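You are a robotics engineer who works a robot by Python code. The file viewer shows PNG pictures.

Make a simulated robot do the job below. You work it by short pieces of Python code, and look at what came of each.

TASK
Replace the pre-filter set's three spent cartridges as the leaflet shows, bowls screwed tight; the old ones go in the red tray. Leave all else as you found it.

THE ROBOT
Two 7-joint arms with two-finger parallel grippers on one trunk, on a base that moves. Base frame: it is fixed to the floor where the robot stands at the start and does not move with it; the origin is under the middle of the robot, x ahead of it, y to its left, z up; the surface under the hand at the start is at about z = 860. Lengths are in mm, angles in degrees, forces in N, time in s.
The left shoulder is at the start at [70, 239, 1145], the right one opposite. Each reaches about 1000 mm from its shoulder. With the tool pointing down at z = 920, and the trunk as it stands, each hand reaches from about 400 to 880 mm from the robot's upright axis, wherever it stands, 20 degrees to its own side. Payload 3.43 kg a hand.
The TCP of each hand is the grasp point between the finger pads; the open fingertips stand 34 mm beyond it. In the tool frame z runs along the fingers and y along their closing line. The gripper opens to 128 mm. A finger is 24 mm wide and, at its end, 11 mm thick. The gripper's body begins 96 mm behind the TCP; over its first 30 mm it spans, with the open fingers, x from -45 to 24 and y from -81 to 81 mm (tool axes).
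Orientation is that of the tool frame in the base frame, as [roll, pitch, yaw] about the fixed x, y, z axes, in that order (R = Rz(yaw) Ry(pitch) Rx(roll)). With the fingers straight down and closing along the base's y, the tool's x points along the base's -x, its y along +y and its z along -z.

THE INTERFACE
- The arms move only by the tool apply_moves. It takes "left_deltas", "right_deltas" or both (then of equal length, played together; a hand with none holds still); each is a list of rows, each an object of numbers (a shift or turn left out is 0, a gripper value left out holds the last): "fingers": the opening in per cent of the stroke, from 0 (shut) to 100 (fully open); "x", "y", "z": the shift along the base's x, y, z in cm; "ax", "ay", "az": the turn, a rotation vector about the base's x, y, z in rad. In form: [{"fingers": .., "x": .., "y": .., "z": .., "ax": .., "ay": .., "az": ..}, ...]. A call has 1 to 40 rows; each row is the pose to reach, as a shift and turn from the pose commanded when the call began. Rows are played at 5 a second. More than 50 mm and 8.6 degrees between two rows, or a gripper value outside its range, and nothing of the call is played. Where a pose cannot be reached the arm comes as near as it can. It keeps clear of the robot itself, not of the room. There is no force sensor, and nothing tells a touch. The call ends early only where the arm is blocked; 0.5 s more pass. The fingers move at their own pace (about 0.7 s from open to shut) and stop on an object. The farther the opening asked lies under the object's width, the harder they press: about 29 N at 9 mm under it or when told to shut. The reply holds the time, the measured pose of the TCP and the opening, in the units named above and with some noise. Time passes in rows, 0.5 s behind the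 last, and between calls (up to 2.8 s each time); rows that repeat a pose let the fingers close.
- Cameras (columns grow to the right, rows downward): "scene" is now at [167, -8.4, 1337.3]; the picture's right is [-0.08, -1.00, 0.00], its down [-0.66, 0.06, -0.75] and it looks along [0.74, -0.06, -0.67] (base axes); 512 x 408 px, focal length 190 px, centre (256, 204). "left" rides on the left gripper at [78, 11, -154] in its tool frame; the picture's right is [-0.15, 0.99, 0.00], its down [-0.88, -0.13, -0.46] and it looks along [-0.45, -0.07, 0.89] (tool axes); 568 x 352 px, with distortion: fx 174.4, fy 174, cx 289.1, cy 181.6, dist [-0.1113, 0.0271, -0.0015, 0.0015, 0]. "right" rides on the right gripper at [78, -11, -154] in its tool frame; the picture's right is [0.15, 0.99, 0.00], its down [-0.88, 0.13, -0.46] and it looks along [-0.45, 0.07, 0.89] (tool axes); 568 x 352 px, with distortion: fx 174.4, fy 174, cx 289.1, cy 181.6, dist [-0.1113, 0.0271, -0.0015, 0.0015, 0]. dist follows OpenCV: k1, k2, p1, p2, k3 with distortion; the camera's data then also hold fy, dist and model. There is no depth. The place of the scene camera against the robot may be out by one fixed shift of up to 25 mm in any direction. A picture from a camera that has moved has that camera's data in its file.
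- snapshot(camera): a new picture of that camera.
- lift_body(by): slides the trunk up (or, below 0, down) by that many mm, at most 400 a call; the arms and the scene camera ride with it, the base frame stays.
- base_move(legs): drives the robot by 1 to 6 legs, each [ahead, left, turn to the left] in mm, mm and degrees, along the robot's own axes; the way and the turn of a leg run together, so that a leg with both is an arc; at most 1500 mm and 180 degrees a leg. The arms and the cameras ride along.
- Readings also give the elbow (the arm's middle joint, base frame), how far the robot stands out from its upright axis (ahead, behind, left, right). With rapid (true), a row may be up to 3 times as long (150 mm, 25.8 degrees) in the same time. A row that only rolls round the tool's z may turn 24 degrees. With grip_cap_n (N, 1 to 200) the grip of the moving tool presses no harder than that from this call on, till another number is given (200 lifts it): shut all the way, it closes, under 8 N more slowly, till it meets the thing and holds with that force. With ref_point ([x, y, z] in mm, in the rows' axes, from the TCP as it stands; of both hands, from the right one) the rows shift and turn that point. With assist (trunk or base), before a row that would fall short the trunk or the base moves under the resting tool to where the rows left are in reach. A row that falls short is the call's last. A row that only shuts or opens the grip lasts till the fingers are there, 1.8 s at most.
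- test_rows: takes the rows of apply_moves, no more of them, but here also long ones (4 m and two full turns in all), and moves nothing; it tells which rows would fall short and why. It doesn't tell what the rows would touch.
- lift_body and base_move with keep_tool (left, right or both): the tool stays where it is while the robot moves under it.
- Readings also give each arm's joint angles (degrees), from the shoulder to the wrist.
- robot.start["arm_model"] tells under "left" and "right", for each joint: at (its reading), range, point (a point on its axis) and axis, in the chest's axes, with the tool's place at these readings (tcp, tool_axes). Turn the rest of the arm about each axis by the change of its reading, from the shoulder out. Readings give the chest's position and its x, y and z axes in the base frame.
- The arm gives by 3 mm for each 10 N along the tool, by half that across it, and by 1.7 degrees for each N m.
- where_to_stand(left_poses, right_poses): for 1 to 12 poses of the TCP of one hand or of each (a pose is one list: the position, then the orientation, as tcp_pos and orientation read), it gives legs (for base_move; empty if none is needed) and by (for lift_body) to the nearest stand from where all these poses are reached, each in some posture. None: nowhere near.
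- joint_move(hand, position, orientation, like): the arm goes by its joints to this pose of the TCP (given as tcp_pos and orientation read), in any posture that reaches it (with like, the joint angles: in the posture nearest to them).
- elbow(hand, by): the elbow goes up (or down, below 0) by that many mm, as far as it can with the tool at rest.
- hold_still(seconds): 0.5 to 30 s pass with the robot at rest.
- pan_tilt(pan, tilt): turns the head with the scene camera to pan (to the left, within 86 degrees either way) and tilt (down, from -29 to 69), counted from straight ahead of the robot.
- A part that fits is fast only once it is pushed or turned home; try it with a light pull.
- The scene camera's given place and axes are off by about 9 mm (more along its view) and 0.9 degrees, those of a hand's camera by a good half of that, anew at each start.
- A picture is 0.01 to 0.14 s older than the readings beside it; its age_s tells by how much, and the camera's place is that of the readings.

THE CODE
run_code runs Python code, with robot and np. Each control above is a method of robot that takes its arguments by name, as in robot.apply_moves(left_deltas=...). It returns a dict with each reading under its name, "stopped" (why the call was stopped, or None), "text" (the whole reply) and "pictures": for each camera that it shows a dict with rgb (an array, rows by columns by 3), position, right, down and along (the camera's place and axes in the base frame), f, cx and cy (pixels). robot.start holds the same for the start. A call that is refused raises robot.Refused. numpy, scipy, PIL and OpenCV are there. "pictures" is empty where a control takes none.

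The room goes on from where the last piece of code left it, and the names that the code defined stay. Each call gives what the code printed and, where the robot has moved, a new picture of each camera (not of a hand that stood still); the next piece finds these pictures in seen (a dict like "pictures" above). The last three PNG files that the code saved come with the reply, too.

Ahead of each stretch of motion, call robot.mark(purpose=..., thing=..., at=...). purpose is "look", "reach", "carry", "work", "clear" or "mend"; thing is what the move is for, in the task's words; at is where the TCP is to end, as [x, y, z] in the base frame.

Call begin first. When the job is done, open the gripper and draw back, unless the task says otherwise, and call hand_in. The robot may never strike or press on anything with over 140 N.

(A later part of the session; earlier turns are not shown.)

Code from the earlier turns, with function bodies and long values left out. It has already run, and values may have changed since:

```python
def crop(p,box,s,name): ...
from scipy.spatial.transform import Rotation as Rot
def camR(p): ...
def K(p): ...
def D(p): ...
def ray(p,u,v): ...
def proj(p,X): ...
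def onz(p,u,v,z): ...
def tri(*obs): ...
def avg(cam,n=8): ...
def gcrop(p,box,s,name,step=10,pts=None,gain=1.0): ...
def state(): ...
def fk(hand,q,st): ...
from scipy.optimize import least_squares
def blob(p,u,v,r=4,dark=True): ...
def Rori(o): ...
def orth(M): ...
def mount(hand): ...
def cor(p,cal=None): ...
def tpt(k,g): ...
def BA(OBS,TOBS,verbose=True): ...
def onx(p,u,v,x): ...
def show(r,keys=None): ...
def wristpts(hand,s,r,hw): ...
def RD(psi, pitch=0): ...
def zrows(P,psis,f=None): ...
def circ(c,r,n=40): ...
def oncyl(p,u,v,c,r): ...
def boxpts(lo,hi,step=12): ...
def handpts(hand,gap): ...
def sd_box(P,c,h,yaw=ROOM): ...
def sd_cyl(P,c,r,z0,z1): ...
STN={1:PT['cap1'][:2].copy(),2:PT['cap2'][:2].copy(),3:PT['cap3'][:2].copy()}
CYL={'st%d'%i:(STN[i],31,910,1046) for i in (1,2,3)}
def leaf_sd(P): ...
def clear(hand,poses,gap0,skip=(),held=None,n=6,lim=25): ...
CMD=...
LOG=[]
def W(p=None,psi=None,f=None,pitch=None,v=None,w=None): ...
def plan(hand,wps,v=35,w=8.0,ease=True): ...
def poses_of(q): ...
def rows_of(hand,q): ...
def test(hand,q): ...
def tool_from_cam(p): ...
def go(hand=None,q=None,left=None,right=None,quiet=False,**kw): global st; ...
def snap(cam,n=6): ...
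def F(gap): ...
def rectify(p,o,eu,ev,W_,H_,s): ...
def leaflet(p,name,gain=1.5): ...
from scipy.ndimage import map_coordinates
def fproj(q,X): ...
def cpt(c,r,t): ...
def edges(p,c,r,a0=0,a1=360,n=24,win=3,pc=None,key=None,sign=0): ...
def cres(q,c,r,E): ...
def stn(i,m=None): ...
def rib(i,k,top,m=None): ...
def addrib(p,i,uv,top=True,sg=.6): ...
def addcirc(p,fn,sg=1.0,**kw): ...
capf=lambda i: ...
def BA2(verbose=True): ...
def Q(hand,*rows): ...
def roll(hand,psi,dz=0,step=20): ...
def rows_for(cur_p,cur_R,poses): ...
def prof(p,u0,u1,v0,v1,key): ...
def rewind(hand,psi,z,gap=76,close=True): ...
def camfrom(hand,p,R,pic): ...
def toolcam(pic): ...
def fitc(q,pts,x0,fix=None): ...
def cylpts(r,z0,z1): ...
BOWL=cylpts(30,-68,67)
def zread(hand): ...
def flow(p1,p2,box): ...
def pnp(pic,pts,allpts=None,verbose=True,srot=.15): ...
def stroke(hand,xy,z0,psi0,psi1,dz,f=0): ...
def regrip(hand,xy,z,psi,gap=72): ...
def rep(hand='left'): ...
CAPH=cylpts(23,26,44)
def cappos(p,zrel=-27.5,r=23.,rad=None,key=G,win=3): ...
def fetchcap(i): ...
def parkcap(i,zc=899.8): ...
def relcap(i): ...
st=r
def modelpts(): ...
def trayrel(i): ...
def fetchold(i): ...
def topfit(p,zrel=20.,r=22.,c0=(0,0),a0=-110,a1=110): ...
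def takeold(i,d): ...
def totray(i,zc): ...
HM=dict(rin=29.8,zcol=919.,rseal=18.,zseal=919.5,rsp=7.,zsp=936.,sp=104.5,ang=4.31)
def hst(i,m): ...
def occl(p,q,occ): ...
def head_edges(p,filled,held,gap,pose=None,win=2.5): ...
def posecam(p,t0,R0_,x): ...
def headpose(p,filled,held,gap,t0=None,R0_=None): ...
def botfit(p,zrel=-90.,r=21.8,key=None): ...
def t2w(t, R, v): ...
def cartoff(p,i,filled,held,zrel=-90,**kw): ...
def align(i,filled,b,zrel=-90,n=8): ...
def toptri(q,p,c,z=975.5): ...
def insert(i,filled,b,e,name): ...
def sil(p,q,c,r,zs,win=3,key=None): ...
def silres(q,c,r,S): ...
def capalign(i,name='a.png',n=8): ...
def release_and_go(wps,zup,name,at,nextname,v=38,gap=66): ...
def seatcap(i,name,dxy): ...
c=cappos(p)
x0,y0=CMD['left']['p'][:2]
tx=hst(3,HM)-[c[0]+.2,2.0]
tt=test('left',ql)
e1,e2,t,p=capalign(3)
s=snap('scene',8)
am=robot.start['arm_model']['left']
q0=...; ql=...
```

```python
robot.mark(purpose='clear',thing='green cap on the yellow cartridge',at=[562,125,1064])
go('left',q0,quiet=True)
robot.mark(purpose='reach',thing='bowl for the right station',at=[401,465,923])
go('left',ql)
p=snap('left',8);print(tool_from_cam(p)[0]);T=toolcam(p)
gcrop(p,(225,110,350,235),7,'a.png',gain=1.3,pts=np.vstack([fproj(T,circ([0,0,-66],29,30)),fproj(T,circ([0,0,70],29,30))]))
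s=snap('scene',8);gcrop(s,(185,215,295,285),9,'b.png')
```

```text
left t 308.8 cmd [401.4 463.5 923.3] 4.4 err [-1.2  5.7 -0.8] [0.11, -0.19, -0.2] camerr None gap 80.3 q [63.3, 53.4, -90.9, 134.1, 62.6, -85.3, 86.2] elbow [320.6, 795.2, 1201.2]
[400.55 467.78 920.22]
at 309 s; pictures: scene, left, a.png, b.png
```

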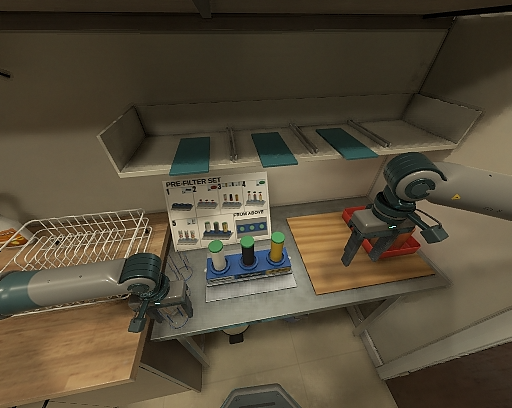

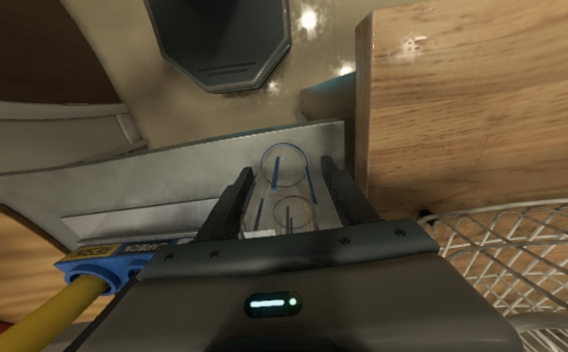

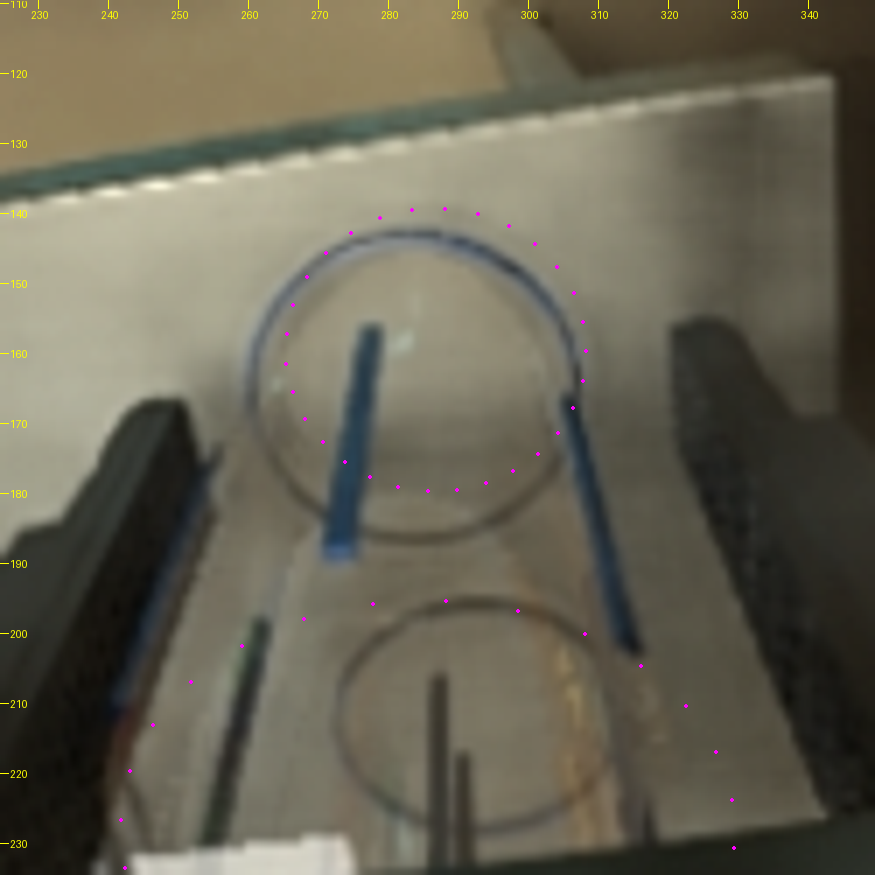

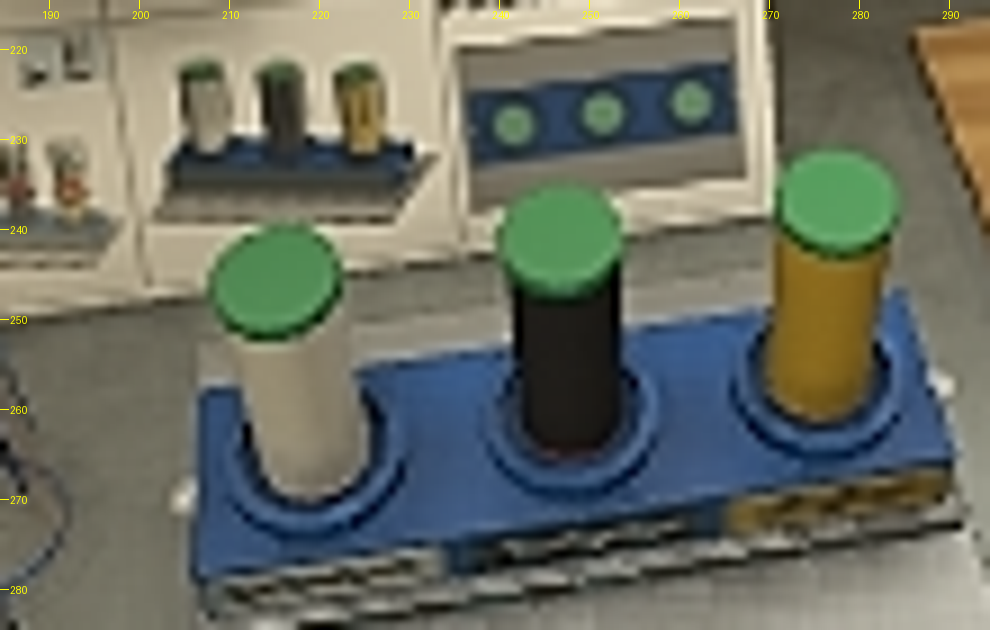

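```python
def ridge(p,q,c,r,a0,a1,n,win=3,key=(-1,-.3,.3)):
    t=np.radians(np.linspace(a0,a1,n,endpoint=(a1-a0)<360))
    u=fproj(q,cpt(c,r,t));T=fproj(q,cpt(c,r,t+.01))-u;T/=np.linalg.norm(T,axis=1)[:,None];N=np.c_[T[:,1],-T[:,0]]
    s=np.arange(-win-2,win+2.01,.1);img=p['rgb'].astype(float)@np.array(key);out=[]
    for ui,ni,ti,tt in zip(u,N,T,t):
        pr=np.mean([map_coordinates(img,(ui[1]+s*ni[1]+o*ti[1],ui[0]+s*ni[0]+o*ti[0]),order=1,mode='nearest') for o in (-.7,0,.7)],0)
        m=pr[20:-20]-(pr[:-40]+pr[40:])/2;sm=s[20:-20];i=m.argmax()
        if m[i]<5 or i==0 or i==len(m)-1: continue
        w=np.clip(m-.6*m[i],0,None)*(np.abs(sm-sm[i])<1.3);out.append(np.r_[ui+(w*sm).sum()/w.sum()*ni,tt])
    return np.array(out).reshape(-1,3)
def ringfit(p,zrel,r=30.,c0=(0,0),wins=(6,3,2),fixr=None,key=(-1,-.3,.3),arcs=((-50,50,14),(100,260,30))):
    T=toolcam(p);x=np.r_[c0,r]
    for win in wins:
        E=np.vstack([ridge(p,T,[x[0],x[1],zrel],x[2],a,b,n,win,key) for a,b,n in arcs])
        s=least_squares(lambda v:np.r_[cres(T,[v[0],v[1],zrel],v[2],E),0 if fixr is None else (v[2]-fixr)*10],x,loss='soft_l1',f_scale=.25);x=s.x
    return x,E,np.median(np.abs(s.fun))
p=snap('left',8);T=toolcam(p)
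for zr in (-50,-52,-54):
    x,E,m=ringfit(p,zr,c0=(0,-3));print(zr,x,len(E),m)
x,E,m=ringfit(p,-52,c0=(0,-3))
# ribs: where rays through the ribs' ends meet a cylinder of r 30.5
def oncyl(T,u,v,c,r,near=True):
    d=ray(T,u,v);o=T['position'][:2]-c[:2];a=d[:2]@d[:2];b=2*o@d[:2];cc=o@o-r*r;D_=max(b*b-4*a*cc,0)
    s=(-b+(-1 if near else 1)*np.sqrt(D_))/2/a;X=T['position']+s*d;return np.degrees(np.arctan2(X[1]-c[1],X[0]-c[0])).round(1),X[2].round(1)
for u,v in [(277.5,156),(273,188),(305.5,166),(314.5,202.5),(254.5,176),(242,210)]: print(u,v,oncyl(T,u,v,x,30.5))
gcrop(p,(225,110,350,235),7,'a.png',gain=1.3,pts=E[:,:2])
print(np.ptp(BOWL,axis=0),BOWL.min(0),BOWL.max(0))
```

```text
-50 [ 1.07 -4.04 29.6 ] 43 0.10810218427772103
-52 [ 1.86 -4.21 29.88] 43 0.10810507795542658
-54 [ 2.66 -4.38 30.17] 43 0.10813350692585154
277.5 156 (np.float64(-179.9), np.float64(-3.7))
273 188 (np.float64(179.2), np.float64(59.2))
305.5 166 (np.float64(123.7), np.float64(-2.1))
314.5 202.5 (np.float64(122.7), np.float64(60.7))
254.5 176 (np.float64(-135.8), np.float64(16.5))
242 210 (np.float64(-139.3), np.float64(68.9))
[ 60.  60. 135.] [-30. -30. -68.] [30. 30. 67.]
at 309 s; pictures: a.png
```

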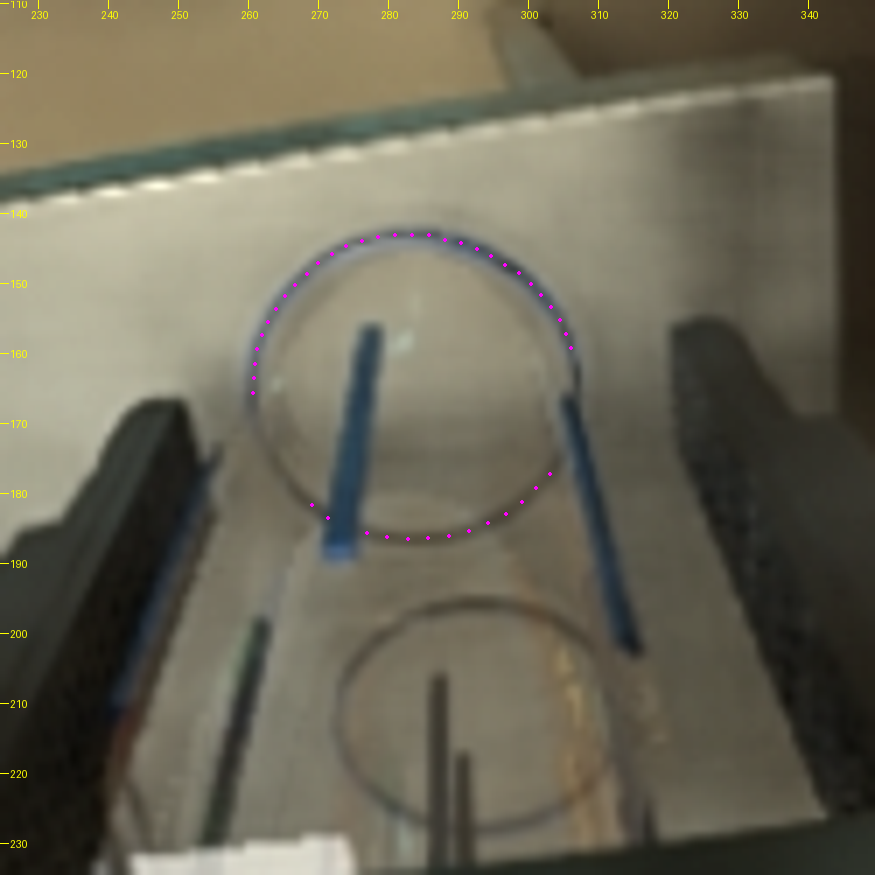

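```python
go('left',Q('left',dict(p=CMD['left']['p']+[.3,-3.6,2.2]),dict(f=F(74)),dict(f=F(68))))
p=snap('left',8);x,E,m=ringfit(p,-53.5,c0=(1,-1));print(tool_from_cam(p)[0],x,len(E),m)
if abs(x[1]+.4)<1.5:
    go('left',Q('left',dict(f=F(60)),dict(f=0),dict()))
    p=snap('left',8);x,E,m=ringfit(p,-53.5,c0=(1,-1));print(tool_from_cam(p)[0],x,len(E),m)
gcrop(p,(225,110,350,235),7,'a.png',gain=1.3,pts=E[:,:2])
```

```text
left t 309.8 cmd [401.7 459.9 925.5] 4.4 err [-0.4  2.9 -1.8] [0.21, -0.18, -0.1] camerr None gap 68.3 q [63.5, 52.5, -90.7, 134.1, 63.0, -85.9, 87.0] elbow [328.0, 787.9, 1200.0]
[400.76 462.29 923.97] [ 1.27  0.82 29.75] 44 0.07414557538898872
left t 312.2 cmd [401.7 459.9 925.5] 4.4 err [-0.4  3.3 -1.5] [0.11, -0.19, -0.1] camerr None gap 57.7 q [63.4, 52.5, -90.7, 134.2, 62.8, -86.0, 87.2] elbow [326.4, 790.4, 1200.7]
[400.99 463.67 923.09] [ 1.42 -0.39 29.82] 44 0.10062460562808806
at 312 s; pictures: scene, left, a.png
```

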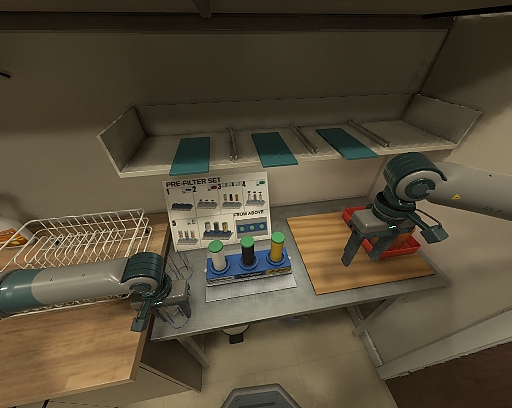

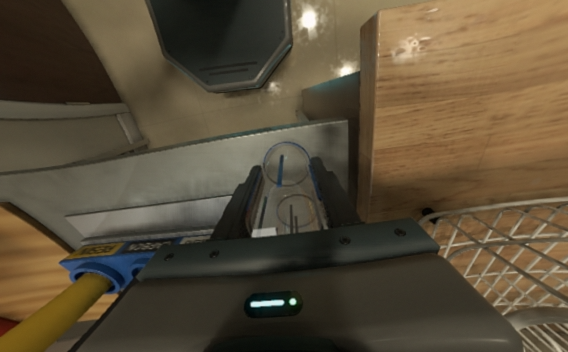

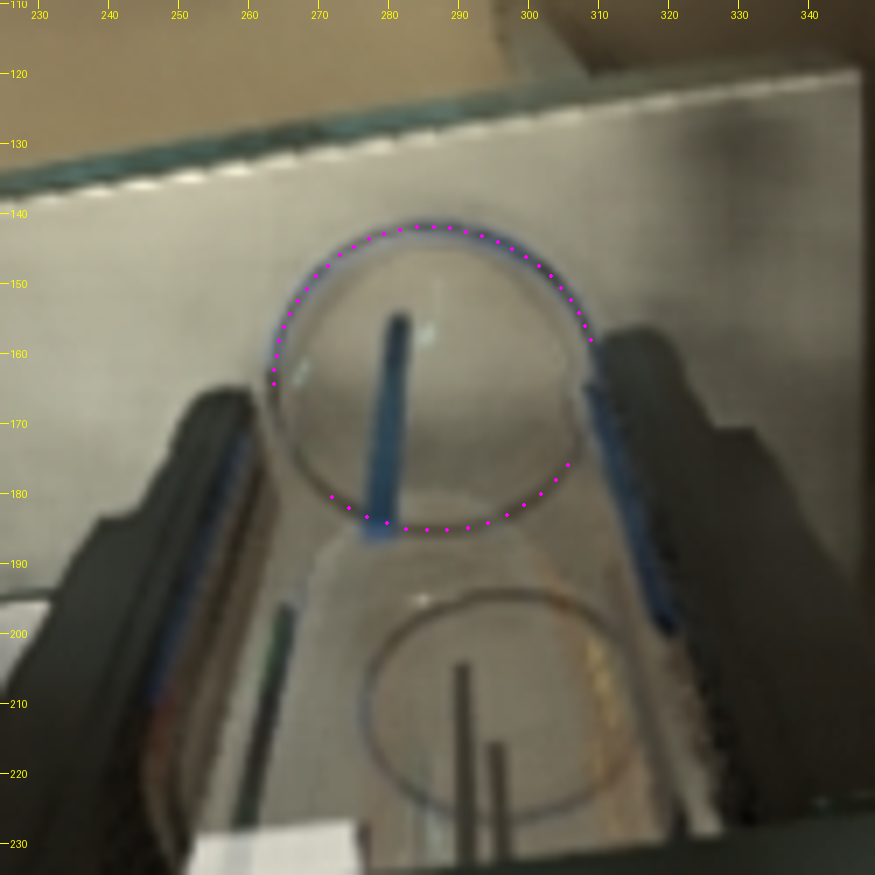

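```python
CYL.pop('pk3');RING=x.copy()
tx=hst(3,HM)-[1.6,1.6]
ql=plan('left',[W([401.7,460,955],v=22),W([403,425,1035]),W([425,300,1110]),W([490,175,1130]),W([548,128,1126],v=28),W([*tx,1114],v=10)],v=42)
print(clear('left',poses_of(ql),58,held=BOWL));tt=test('left',ql);print(tt,len(ql));assert 'every' in tt
def bowlalign(i,name='a.png',n=8,zr=-53.5,fit=True):
    p=snap('left',n)
    t,R=headpose(p,(1,2,3),(1.5,31,-66,70),58) if False else headpose(p,(1,2,3),None,58)
    x=RING
    if fit: x,E,m=ringfit(p,zr,c0=RING[:2],r=RING[2],wins=(2,1.5))
    C=t2w(t,R,[RING[0],RING[1],-66]);s0=hst(i,HM)
    print('hand',t,'tilt',np.degrees(R[:2,2]).round(2),'ring',x,'rim',C,'err',C[:2]-s0,'fit',round(p['_fit'][3],3),[(a,len(E_)) for a,_,E_ in p['_fit'][2]])
    gcrop(p,(235,110,340,215),8,name,gain=1.2,pts=np.vstack(([E[:,:2]] if fit else [])+[E_[:,:2] for _,_,E_ in p['_fit'][2]]))
    return C[:2]-s0,t,p
```

```text
{('held', 'table'): (11.6, 0), ('held', 'pk2'): (15.5, 0), ('held', 'st3'): (10.2, 15), ('wrist', 'teal2'): (21.9, 15)}
every row is in reach 16
at 312 s; pictures: scene
```

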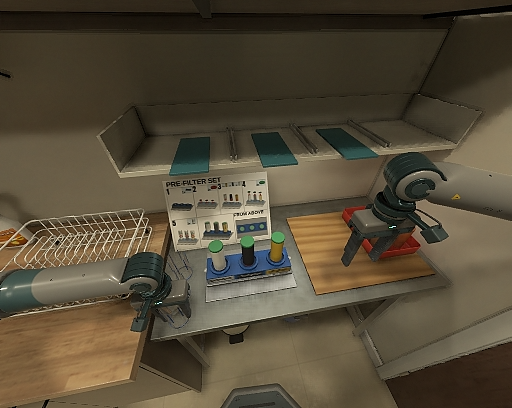

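```python
robot.mark(purpose='carry',thing='bowl over the yellow cartridge',at=[563,126,988])
go('left',ql)
e,t,p=bowlalign(3)
s=snap('scene',8);gcrop(s,(235,195,315,275),10,'b.png')
```

```text
left t 316.6 cmd [ 562.55  124.47 1114.  ] 4.4 err [-2.25  0.93 -1.2 ] [0.21, -0.18, -0.1] camerr None gap 57.7 q [87.1, 2.5, -82.3, 89.0, 86.5, -97.6, 90.3] elbow [501.0, 459.5, 1307.6]
hand [ 561.03  126.21 1110.78] tilt [0.01 0.2 ] ring [ 1.14 -0.35 29.92] rim [ 562.48  126.16 1044.78] err [-1.67  0.09] fit 0.081 [(1, 12), (2, 18), (3, 19)]
at 317 s; pictures: scene, left, a.png, b.png
```

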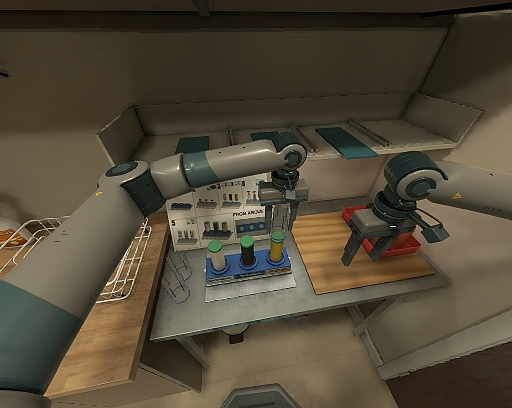

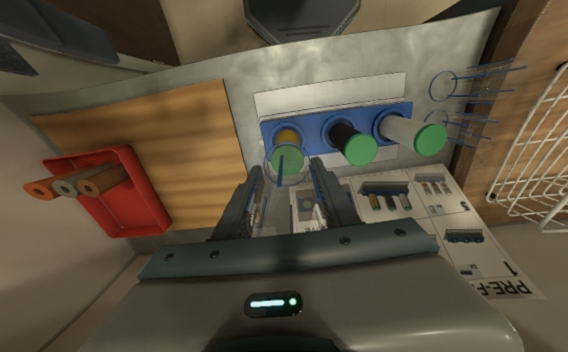

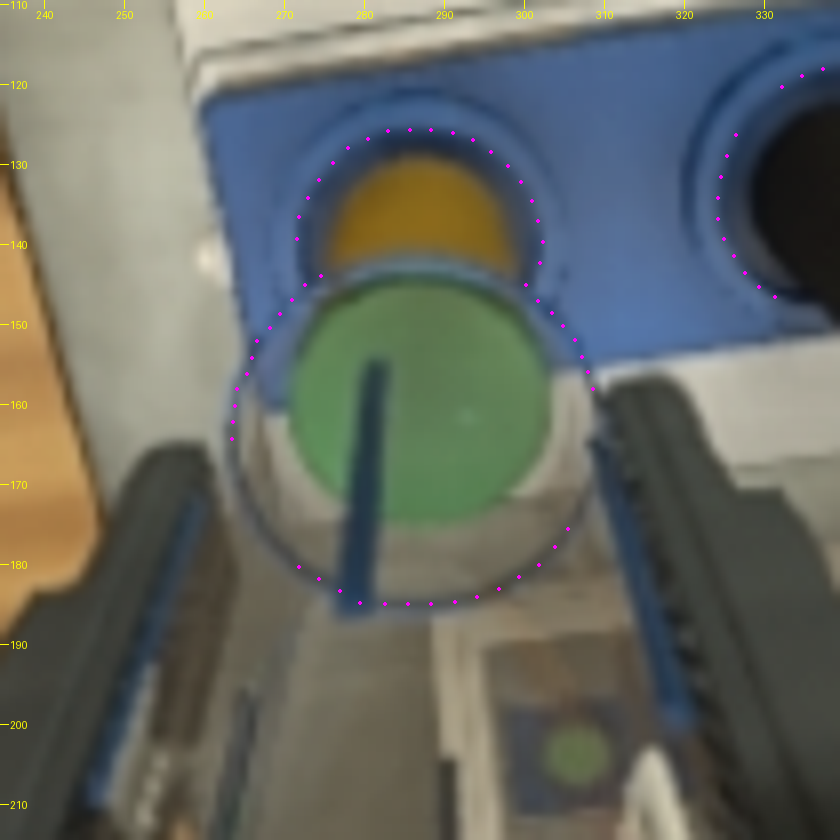

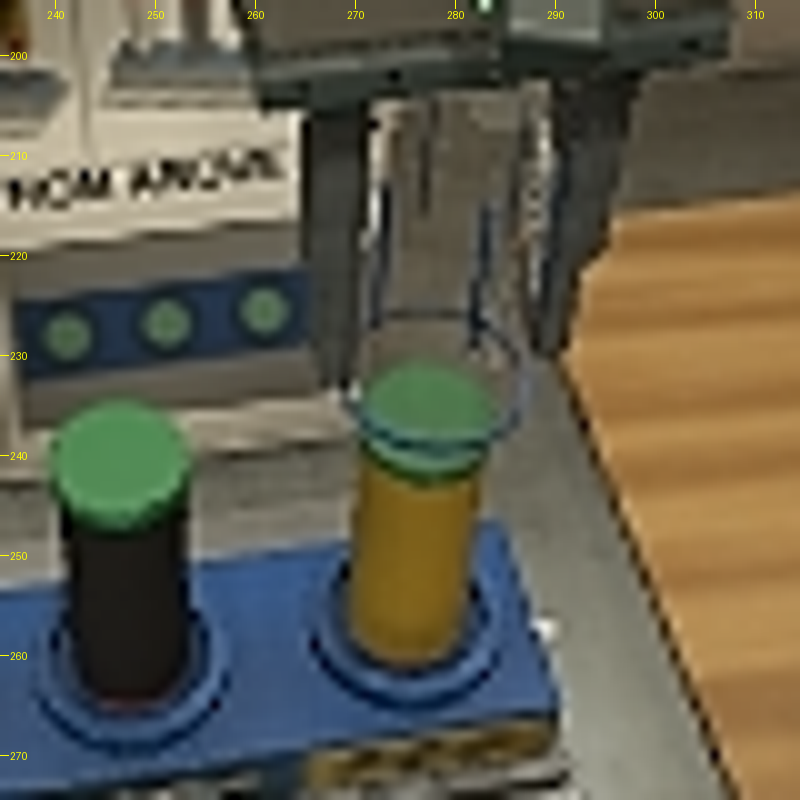

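```python
P=CMD['left']['p']+[1.7,0,0]
go('left',Q('left',dict(p=P+[0,0,-2]),dict(z=1109),dict(z=1105),dict(z=1100),dict(z=1094)))
e,t,p=bowlalign(3)
```

```text
left t 318.0 cmd [ 564.25  124.47 1094.  ] 4.4 err [-0.05  1.93 -0.4 ] [0.21, -0.18, -0.1] camerr None gap 57.7 q [86.3, 2.7, -84.0, 88.6, 85.7, -95.8, 89.7] elbow [498.6, 458.9, 1300.8]
hand [ 564.12  127.09 1090.77] tilt [0.03 0.23] ring [ 1.13 -0.37 30.  ] rim [ 565.61  127.08 1024.77] err [1.46 1.01] fit 0.127 [(1, 14), (2, 18), (3, 20)]
at 318 s; pictures: scene, left, a.png
```

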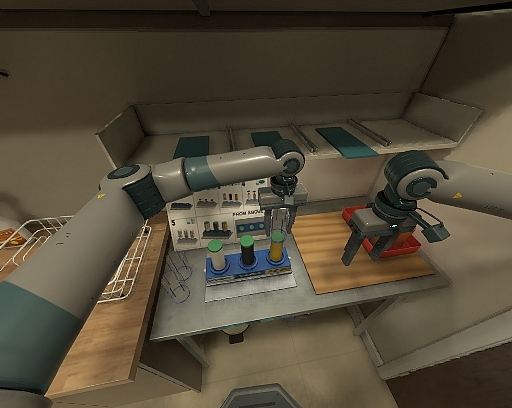

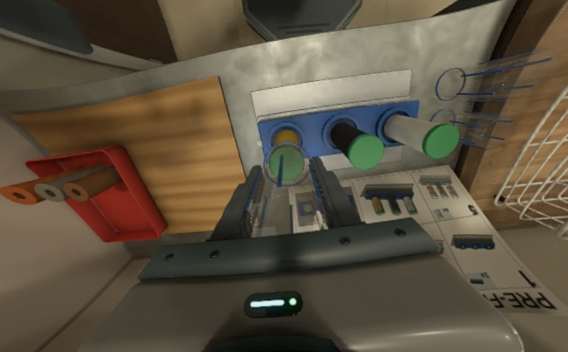

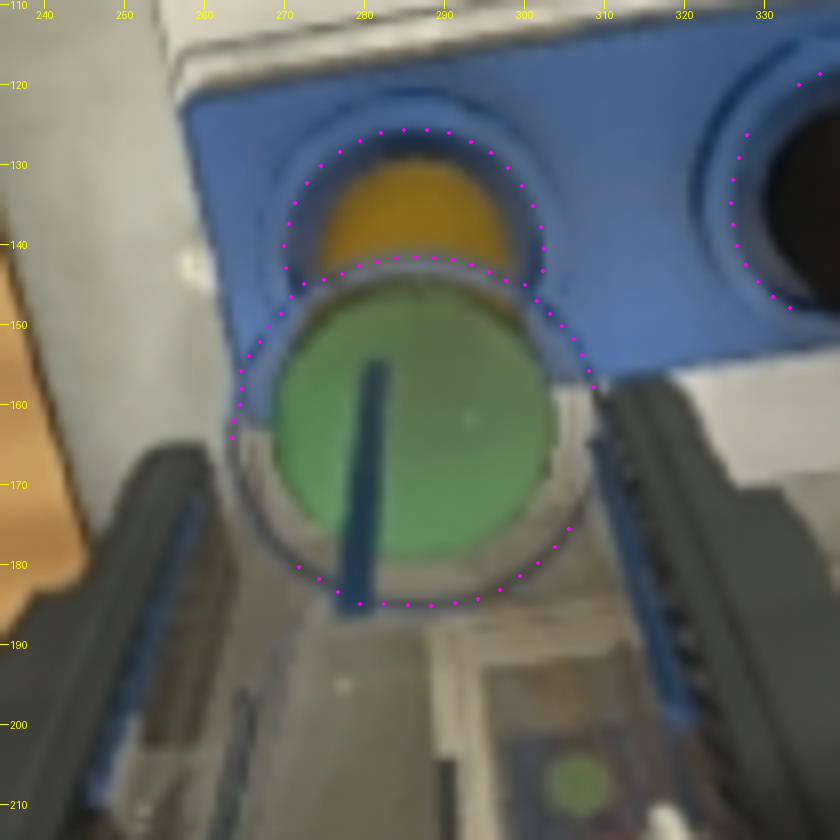

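```python
P=CMD['left']['p']+[-1.2,-.8,0]
ql=plan('left',[W([P[0],P[1],1082],v=10),W([P[0],P[1],1015],v=16),W([P[0],P[1],999],v=8)])
go('left',ql)
e,t,p=bowlalign(3)
```

```text
left t 320.2 cmd [563.05 123.67 999.  ] 4.4 err [-0.25  2.43 -1.8 ] [0.21, -0.18, -0.1] camerr None gap 57.7 q [78.6, 2.6, -88.6, 86.9, 78.2, -90.3, 88.4] elbow [491.1, 459.0, 1242.6]
hand [563.71 126.24 995.54] tilt [-0.1   0.22] ring [ 0.37 -0.28 30.71] rim [565.04 126.21 929.53] err [0.89 0.14] fit 0.144 [(1, 11), (2, 21), (3, 18)]
at 320 s; pictures: scene, left, a.png
```

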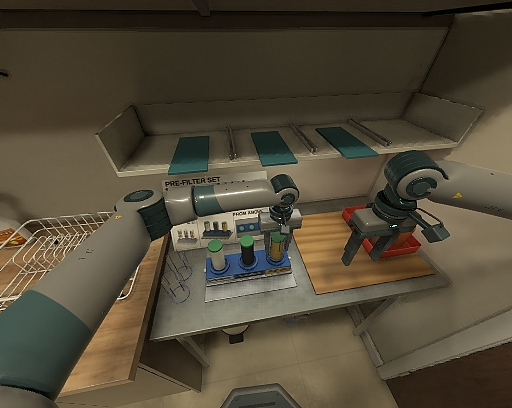

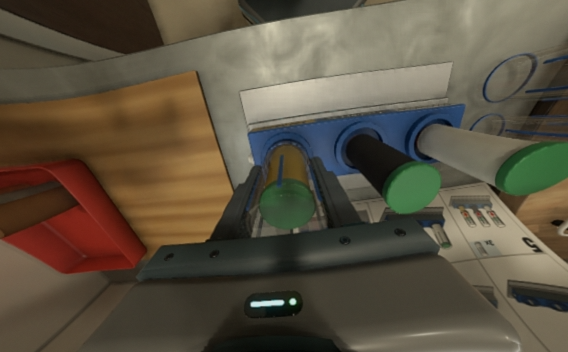

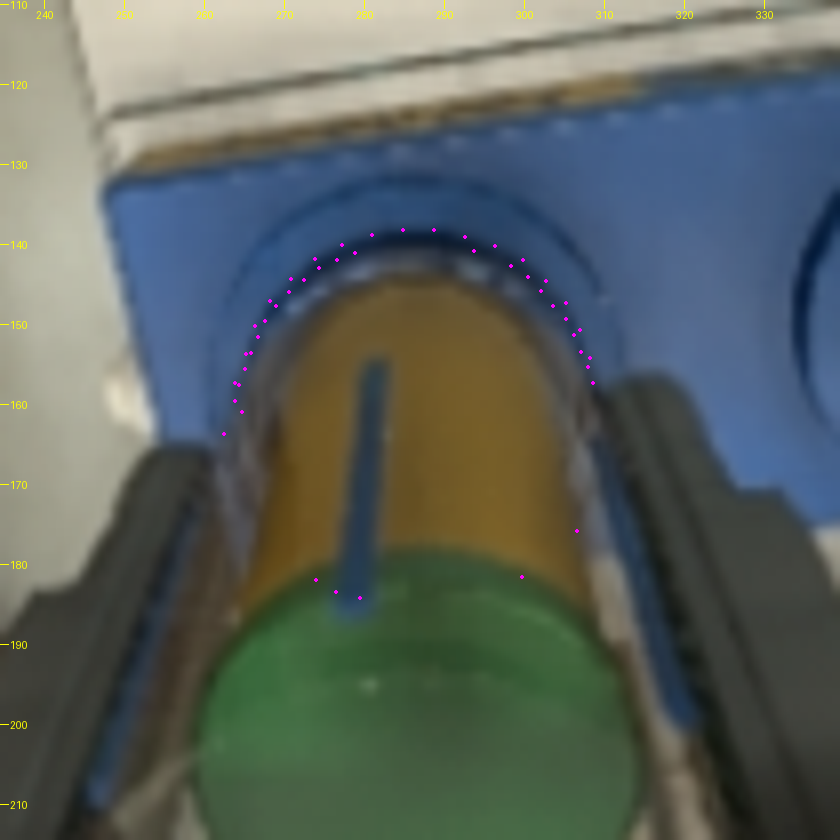

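```python
P=CMD['left']['p']+[-.7,-.1,0]
go('left',Q('left',dict(p=P+[0,0,-2]),dict(z=994.5),dict(z=992),dict(z=990)))
e,t,p=bowlalign(3,fit=False)
go('left',Q('left',dict(z=988),dict(z=986.5)))
e,t,p=bowlalign(3,fit=False,name='b.png')
```

```text
left t 321.5 cmd [562.35 123.57 990.  ] 4.4 err [-0.25  1.63 -0.3 ] [0.22, -0.28, -0.1] camerr None gap 57.7 q [78.3, 2.5, -89.7, 86.7, 77.8, -89.2, 88.5] elbow [492.7, 458.8, 1241.0]
hand [563.49 126.02 987.11] tilt [0.13 0.21] ring [ 1.42 -0.39 29.82] rim [565.09 125.99 921.11] err [ 0.94 -0.08] fit 0.141 [(1, 16), (2, 21), (3, 16)]
left t 322.2 cmd [562.35 123.57 986.5 ] 4.4 err [1.15 1.23 2.  ] [0.12, -0.29, -0.1] camerr None gap 57.9 q [78.2, 2.6, -89.7, 86.7, 77.7, -89.0, 88.4] elbow [492.6, 457.0, 1241.3]
hand [564.13 126.34 986.24] tilt [0.15 0.03] ring [ 1.42 -0.39 29.82] rim [565.74 126.1  920.25] err [1.59 0.03] fit 0.147 [(1, 16), (2, 22), (3, 17)]
at 322 s; pictures: scene, left, a.png, b.png
```

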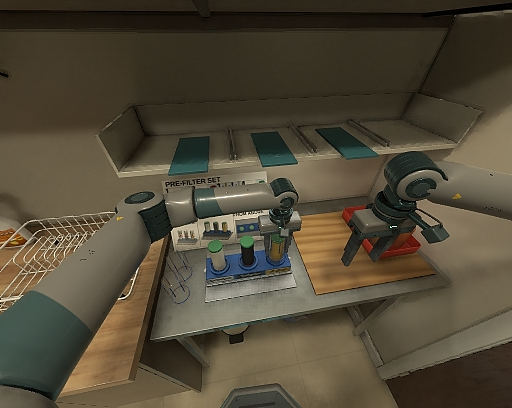

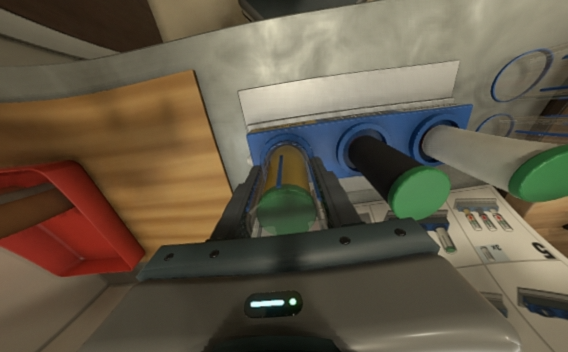

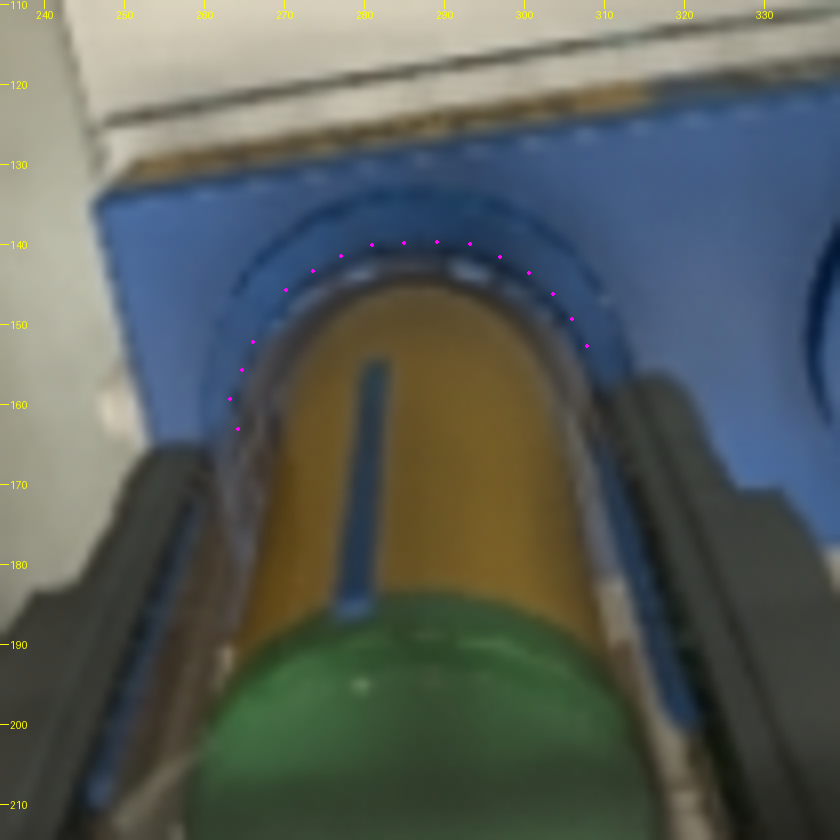

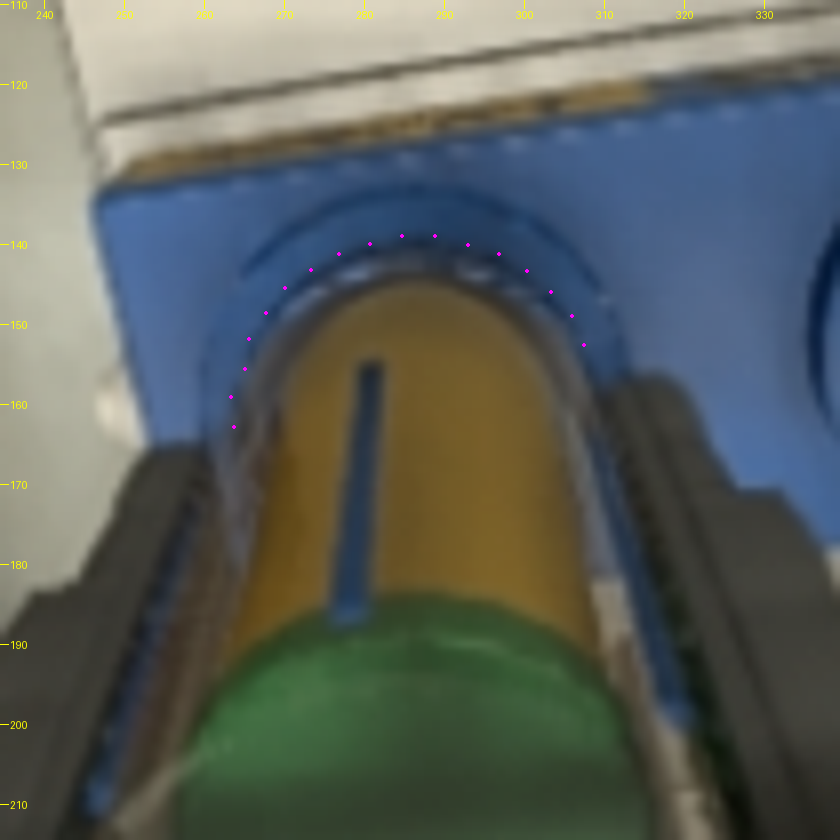

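```python
XY=CMD['left']['p'][:2]+[-.5,0.1]
q=stroke('left',XY,986.3,4.4,-235.6,-2.2)
tt=test('left',q);print(tt,clear('left',poses_of(q),58,skip=('st3',)));assert 'every' in tt
p0=rep()
robot.mark(purpose='work',thing='screw the right bowl on',at=[563,126,985])
go('left',q)
p=rep();gcrop(p,(235,110,340,215),8,'a.png',gain=1.2)
```

```text
every row is in reach {}
   cam [562.86 125.58 987.73] cap 183.7 ribbot 154.7 collar 132.3
left t 325.2 cmd [561.85 123.67 984.1 ] -235.6 err [1.15 1.53 2.1 ] [0.25, 0.17, -0.2] camerr None gap 57.5 q [85.1, 2.0, -99.6, 86.2, 85.6, -80.0, -150.8] elbow [494.6, 455.4, 1284.7]
   cam [563.07 125.07 985.55] cap 186.5 ribbot 155.5 collar 133.0
at 325 s; pictures: scene, left, a.png
```

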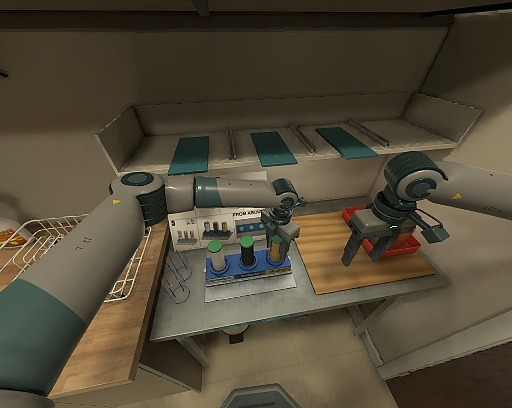

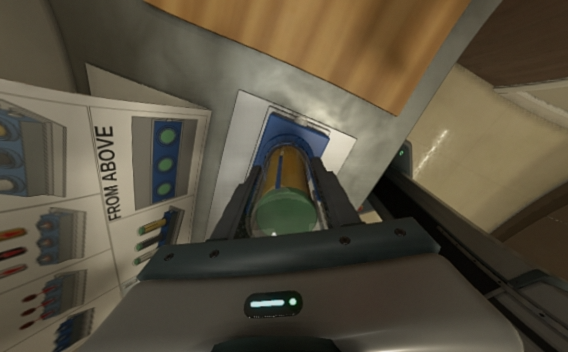

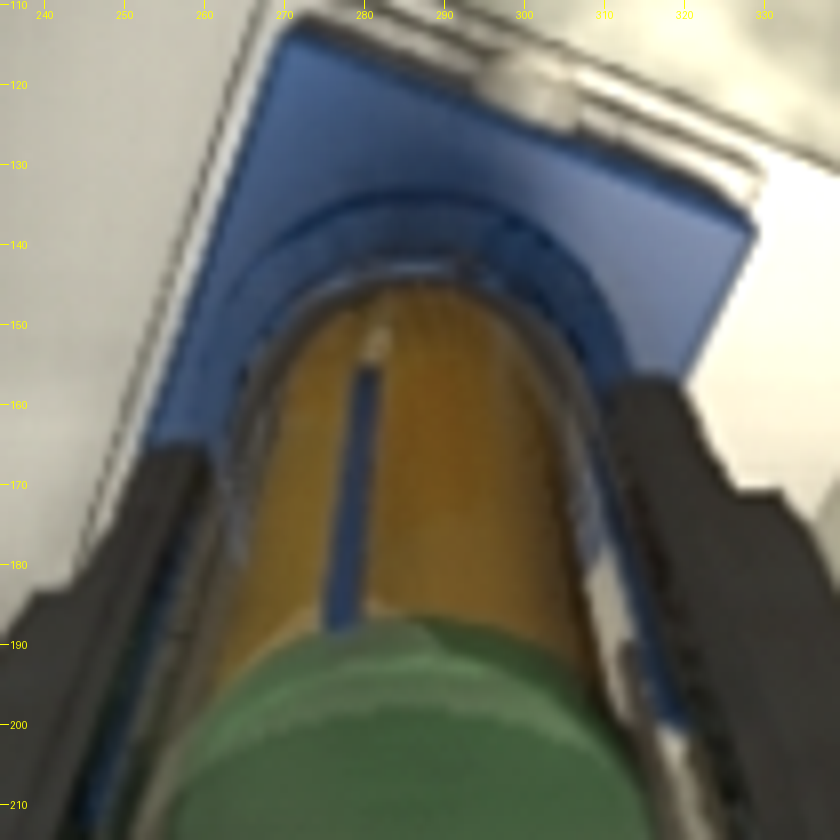

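```python
def turn(psi1,zg=986.5,pre=None):
    q1=regrip('left',XY,zg,64.4)
    q2=stroke('left',XY,zg-.6,64.4,psi1,(psi1-64.4)/120-.3)
    return q1,q2
q1,q2=turn(-235.6)
tt=test('left',np.vstack([q1,q2]));print(tt,len(q1),len(q2));assert 'every' in tt
go('left',q1)
p=rep();gcrop(p,(235,110,340,215),8,'a.png',gain=1.2)
assert st['left_finger_gap']<59
go('left',q2)
p=rep();gcrop(p,(235,110,340,215),8,'b.png',gain=1.2)
```

```text
every row is in reach 16 14
left t 329.8 cmd [561.85 123.67 986.5 ] 64.4 err [ 0.05  1.13 -2.1 ] [0.18, -0.09, 0.2] camerr None gap 57.7 q [75.1, 2.4, -85.9, 86.5, 74.5, -92.4, 147.8] elbow [485.2, 458.6, 1215.7]
   cam [563.68 124.71 982.41] cap 187.4 ribbot 156.0 collar 133.2
left t 333.2 cmd [561.85 123.67 983.1 ] -235.6 err [ 1.55  0.33 -1.  ] [0.16, 0.11, 0.1] camerr None gap 57.7 q [85.0, 1.9, -100.0, 86.2, 85.4, -79.6, -150.4] elbow [497.0, 452.1, 1283.4]
   cam [562.22 124.82 981.23] cap 189.0 ribbot 156.0 collar 133.9
at 333 s; pictures: scene, left, a.png, b.png
```

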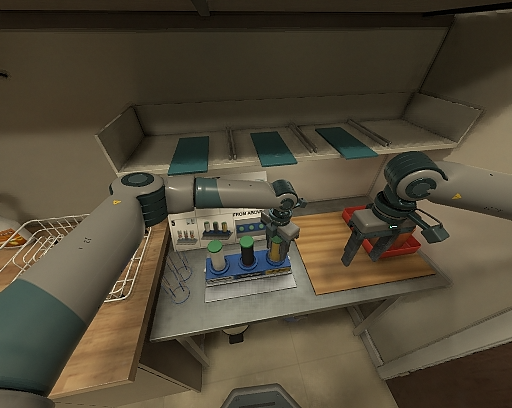

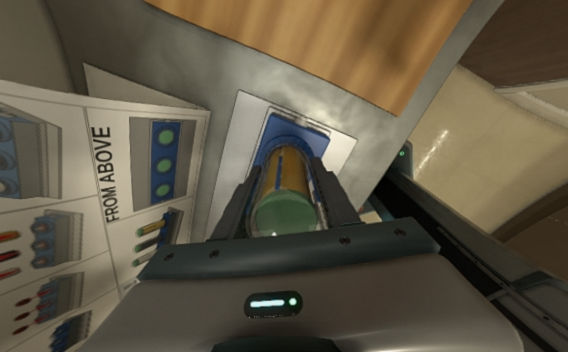

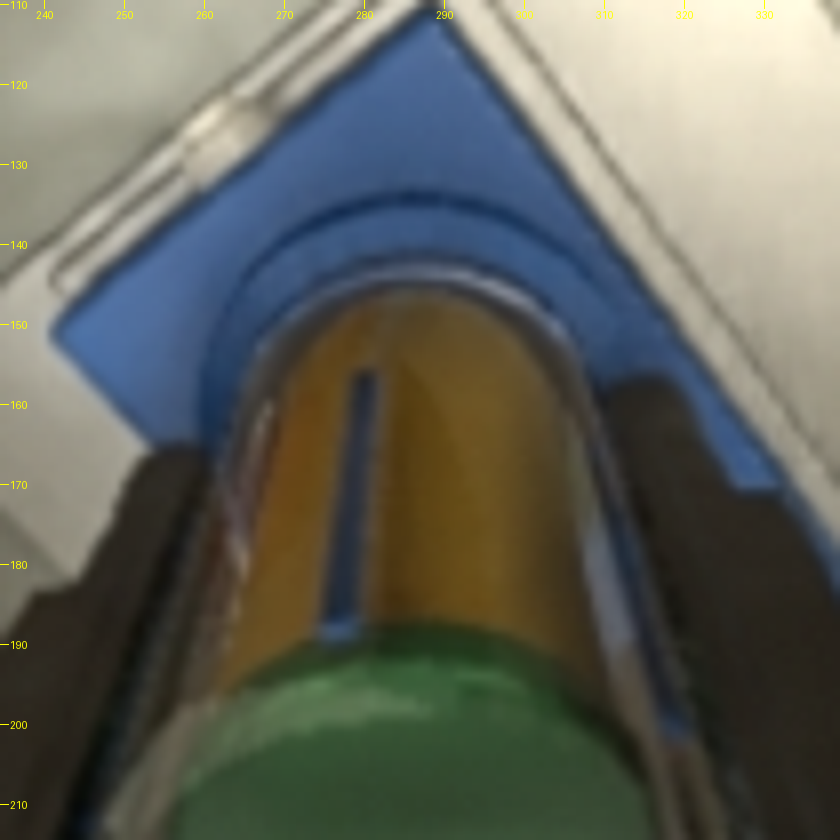

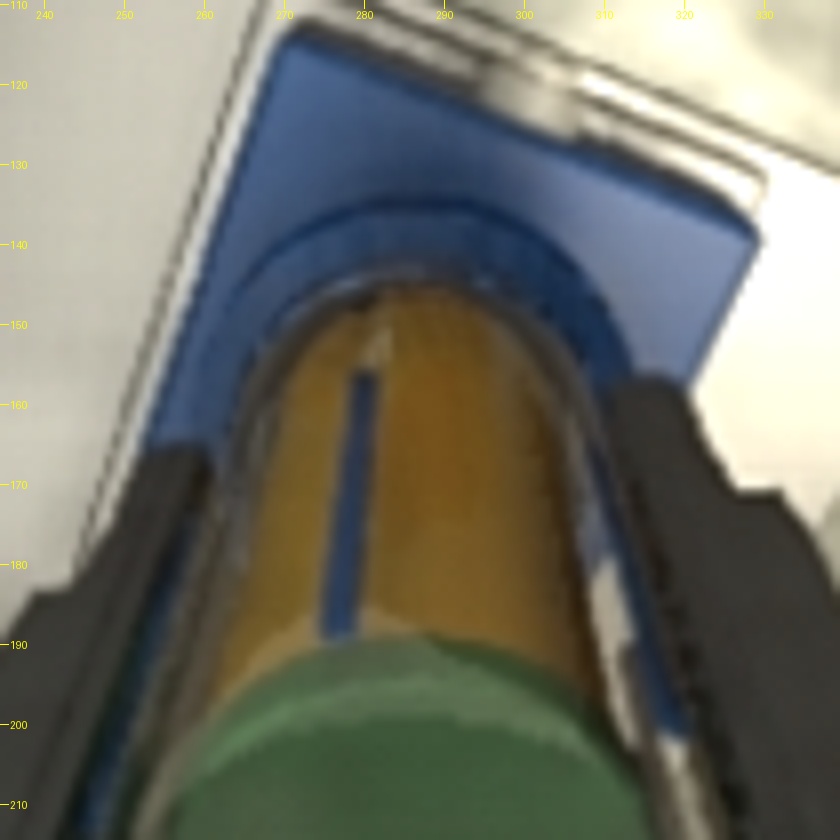

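```python
q1,q2=turn(-235.6,zg=986.5)
q2[:,2]-=.8
go('left',q1)
p=rep();gcrop(p,(235,110,340,215),8,'a.png',gain=1.2)
assert st['left_finger_gap']<59
go('left',q2)
p=rep();gcrop(p,(235,110,340,215),8,'b.png',gain=1.2)
```

```text
left t 337.8 cmd [561.85 123.67 986.5 ] 64.4 err [ 0.85  0.53 -1.5 ] [0.31, -0.04, 0.0] camerr None gap 57.7 q [74.9, 2.4, -85.5, 86.4, 74.3, -93.0, 147.3] elbow [481.7, 456.9, 1215.8]
   cam [561.96 124.26 985.1 ] cap 185.8 ribbot 154.1 collar 132.5
left t 341.3 cmd [561.85 123.67 982.3 ] -235.6 err [ 1.85  1.83 -1.2 ] [0.19, 0.25, 0.0] camerr None gap 57.7 q [84.8, 1.9, -100.0, 86.0, 85.4, -79.6, -150.7] elbow [497.8, 453.4, 1285.3]
   cam [562.63 125.16 980.78] cap 187.6 ribbot 154.3 collar 133.0
at 341 s; pictures: scene, a.png, b.png
```

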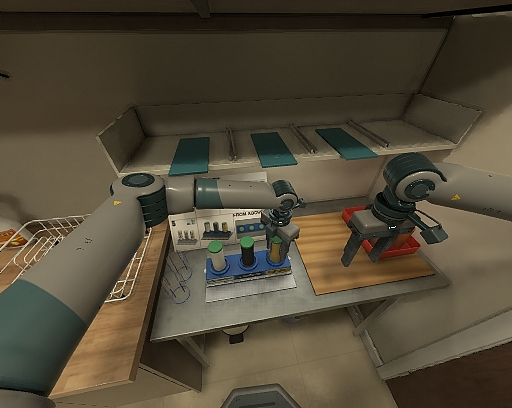

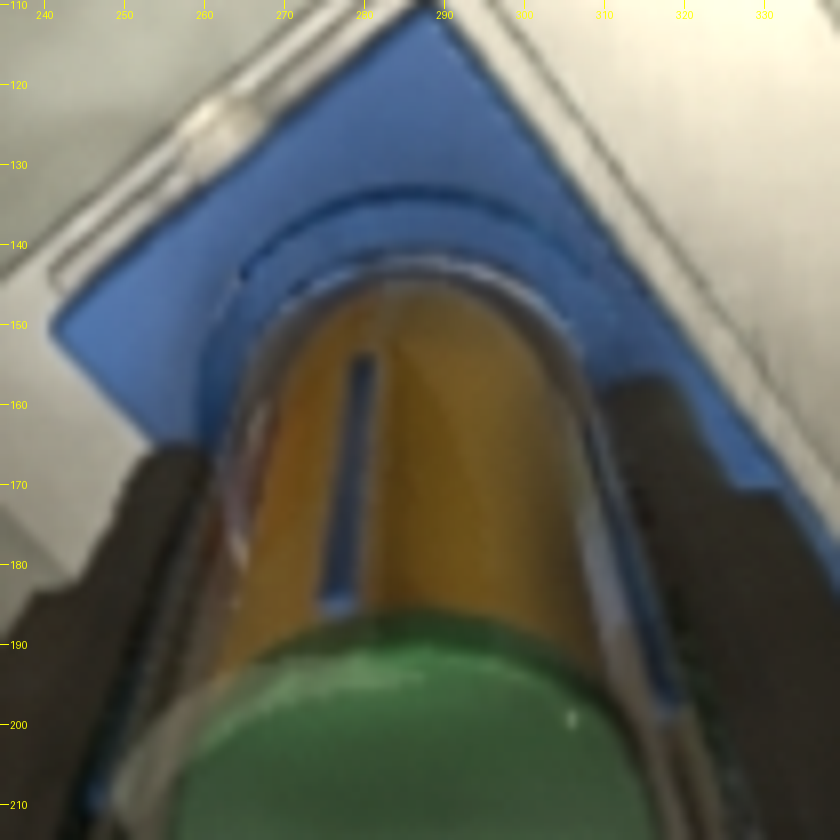

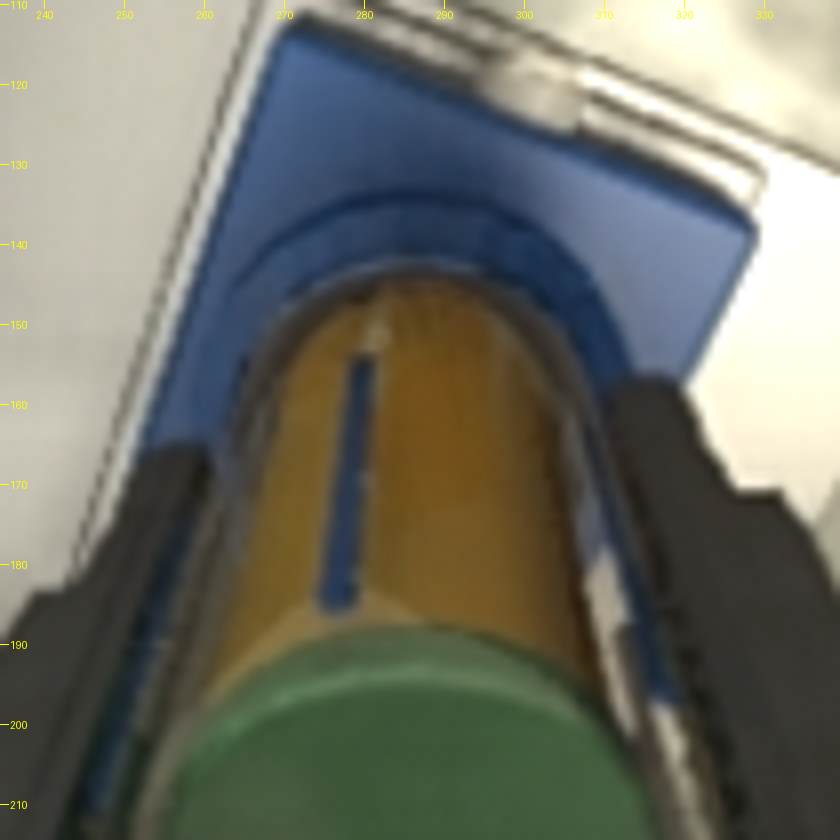

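```python
def ribang(p,v0=160,v1=178,u0=268,u1=300):
    a=p['rgb'].astype(float);T=toolcam(p);out=[]
    for v in range(v0,v1,3):
        k=(a[v:v+3,u0:u1,2]/(a[v:v+3,u0:u1,0]+a[v:v+3,u0:u1,2]+1)).mean(0);k=k-np.median(k);i=k.argmax()
        w=np.clip(k-.4*k[i],0,None)*(np.abs(np.arange(len(k))-i)<4);u=u0+(w*np.arange(len(k))).sum()/w.sum()
        out.append(oncyl(T,u,v+1,np.array([1.4,-.4]),30.5)[0]%360)
    return round(float(np.median(out)),1)
def rep2(name='a.png'):
    p=rep();Rm=tool_from_cam(p)[1];dr=np.degrees(Rot.from_matrix(Rm@CMD['left']['R'].T).as_rotvec())[2]
    print('   psi',round(CMD['left']['psi'],1),'lag',round(dr,2),'rib',ribang(p),'gap',st['left_finger_gap']);gcrop(p,(235,110,340,215),8,name,gain=1.2);return p
print(ribang(p))
q1,q2=turn(-165.6,zg=986.5)
q2[:,2]-=.8
go('left',q1);p=rep2()
assert st['left_finger_gap']<59
go('left',q2);p=rep2('b.png')
```

```text
182.4
left t 346.0 cmd [561.85 123.67 986.5 ] 64.4 err [ 2.35  3.03 -1.  ] [0.22, 0.0, 0.0] camerr None gap 57.7 q [75.8, 2.5, -86.7, 86.4, 75.4, -91.8, 147.6] elbow [491.2, 459.5, 1224.0]
   cam [562.2  124.63 984.24] cap 185.3 ribbot 152.8 collar 132.3
   psi 64.4 lag -0.16 rib 182.2 gap 57.7
left t 348.8 cmd [561.85 123.67 982.88] -165.6 err [0.15 2.03 2.02] [-0.22, 0.05, 0.0] camerr None gap 57.7 q [83.6, 2.3, -97.8, 86.3, 84.0, -81.3, -80.8] elbow [496.6, 455.1, 1276.4]
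   cam [562.58 124.46 982.34] cap 186.4 ribbot 152.9 collar 132.6
   psi -165.6 lag -0.13 rib 182.7 gap 57.7
at 349 s; pictures: scene, left, a.png, b.png
```

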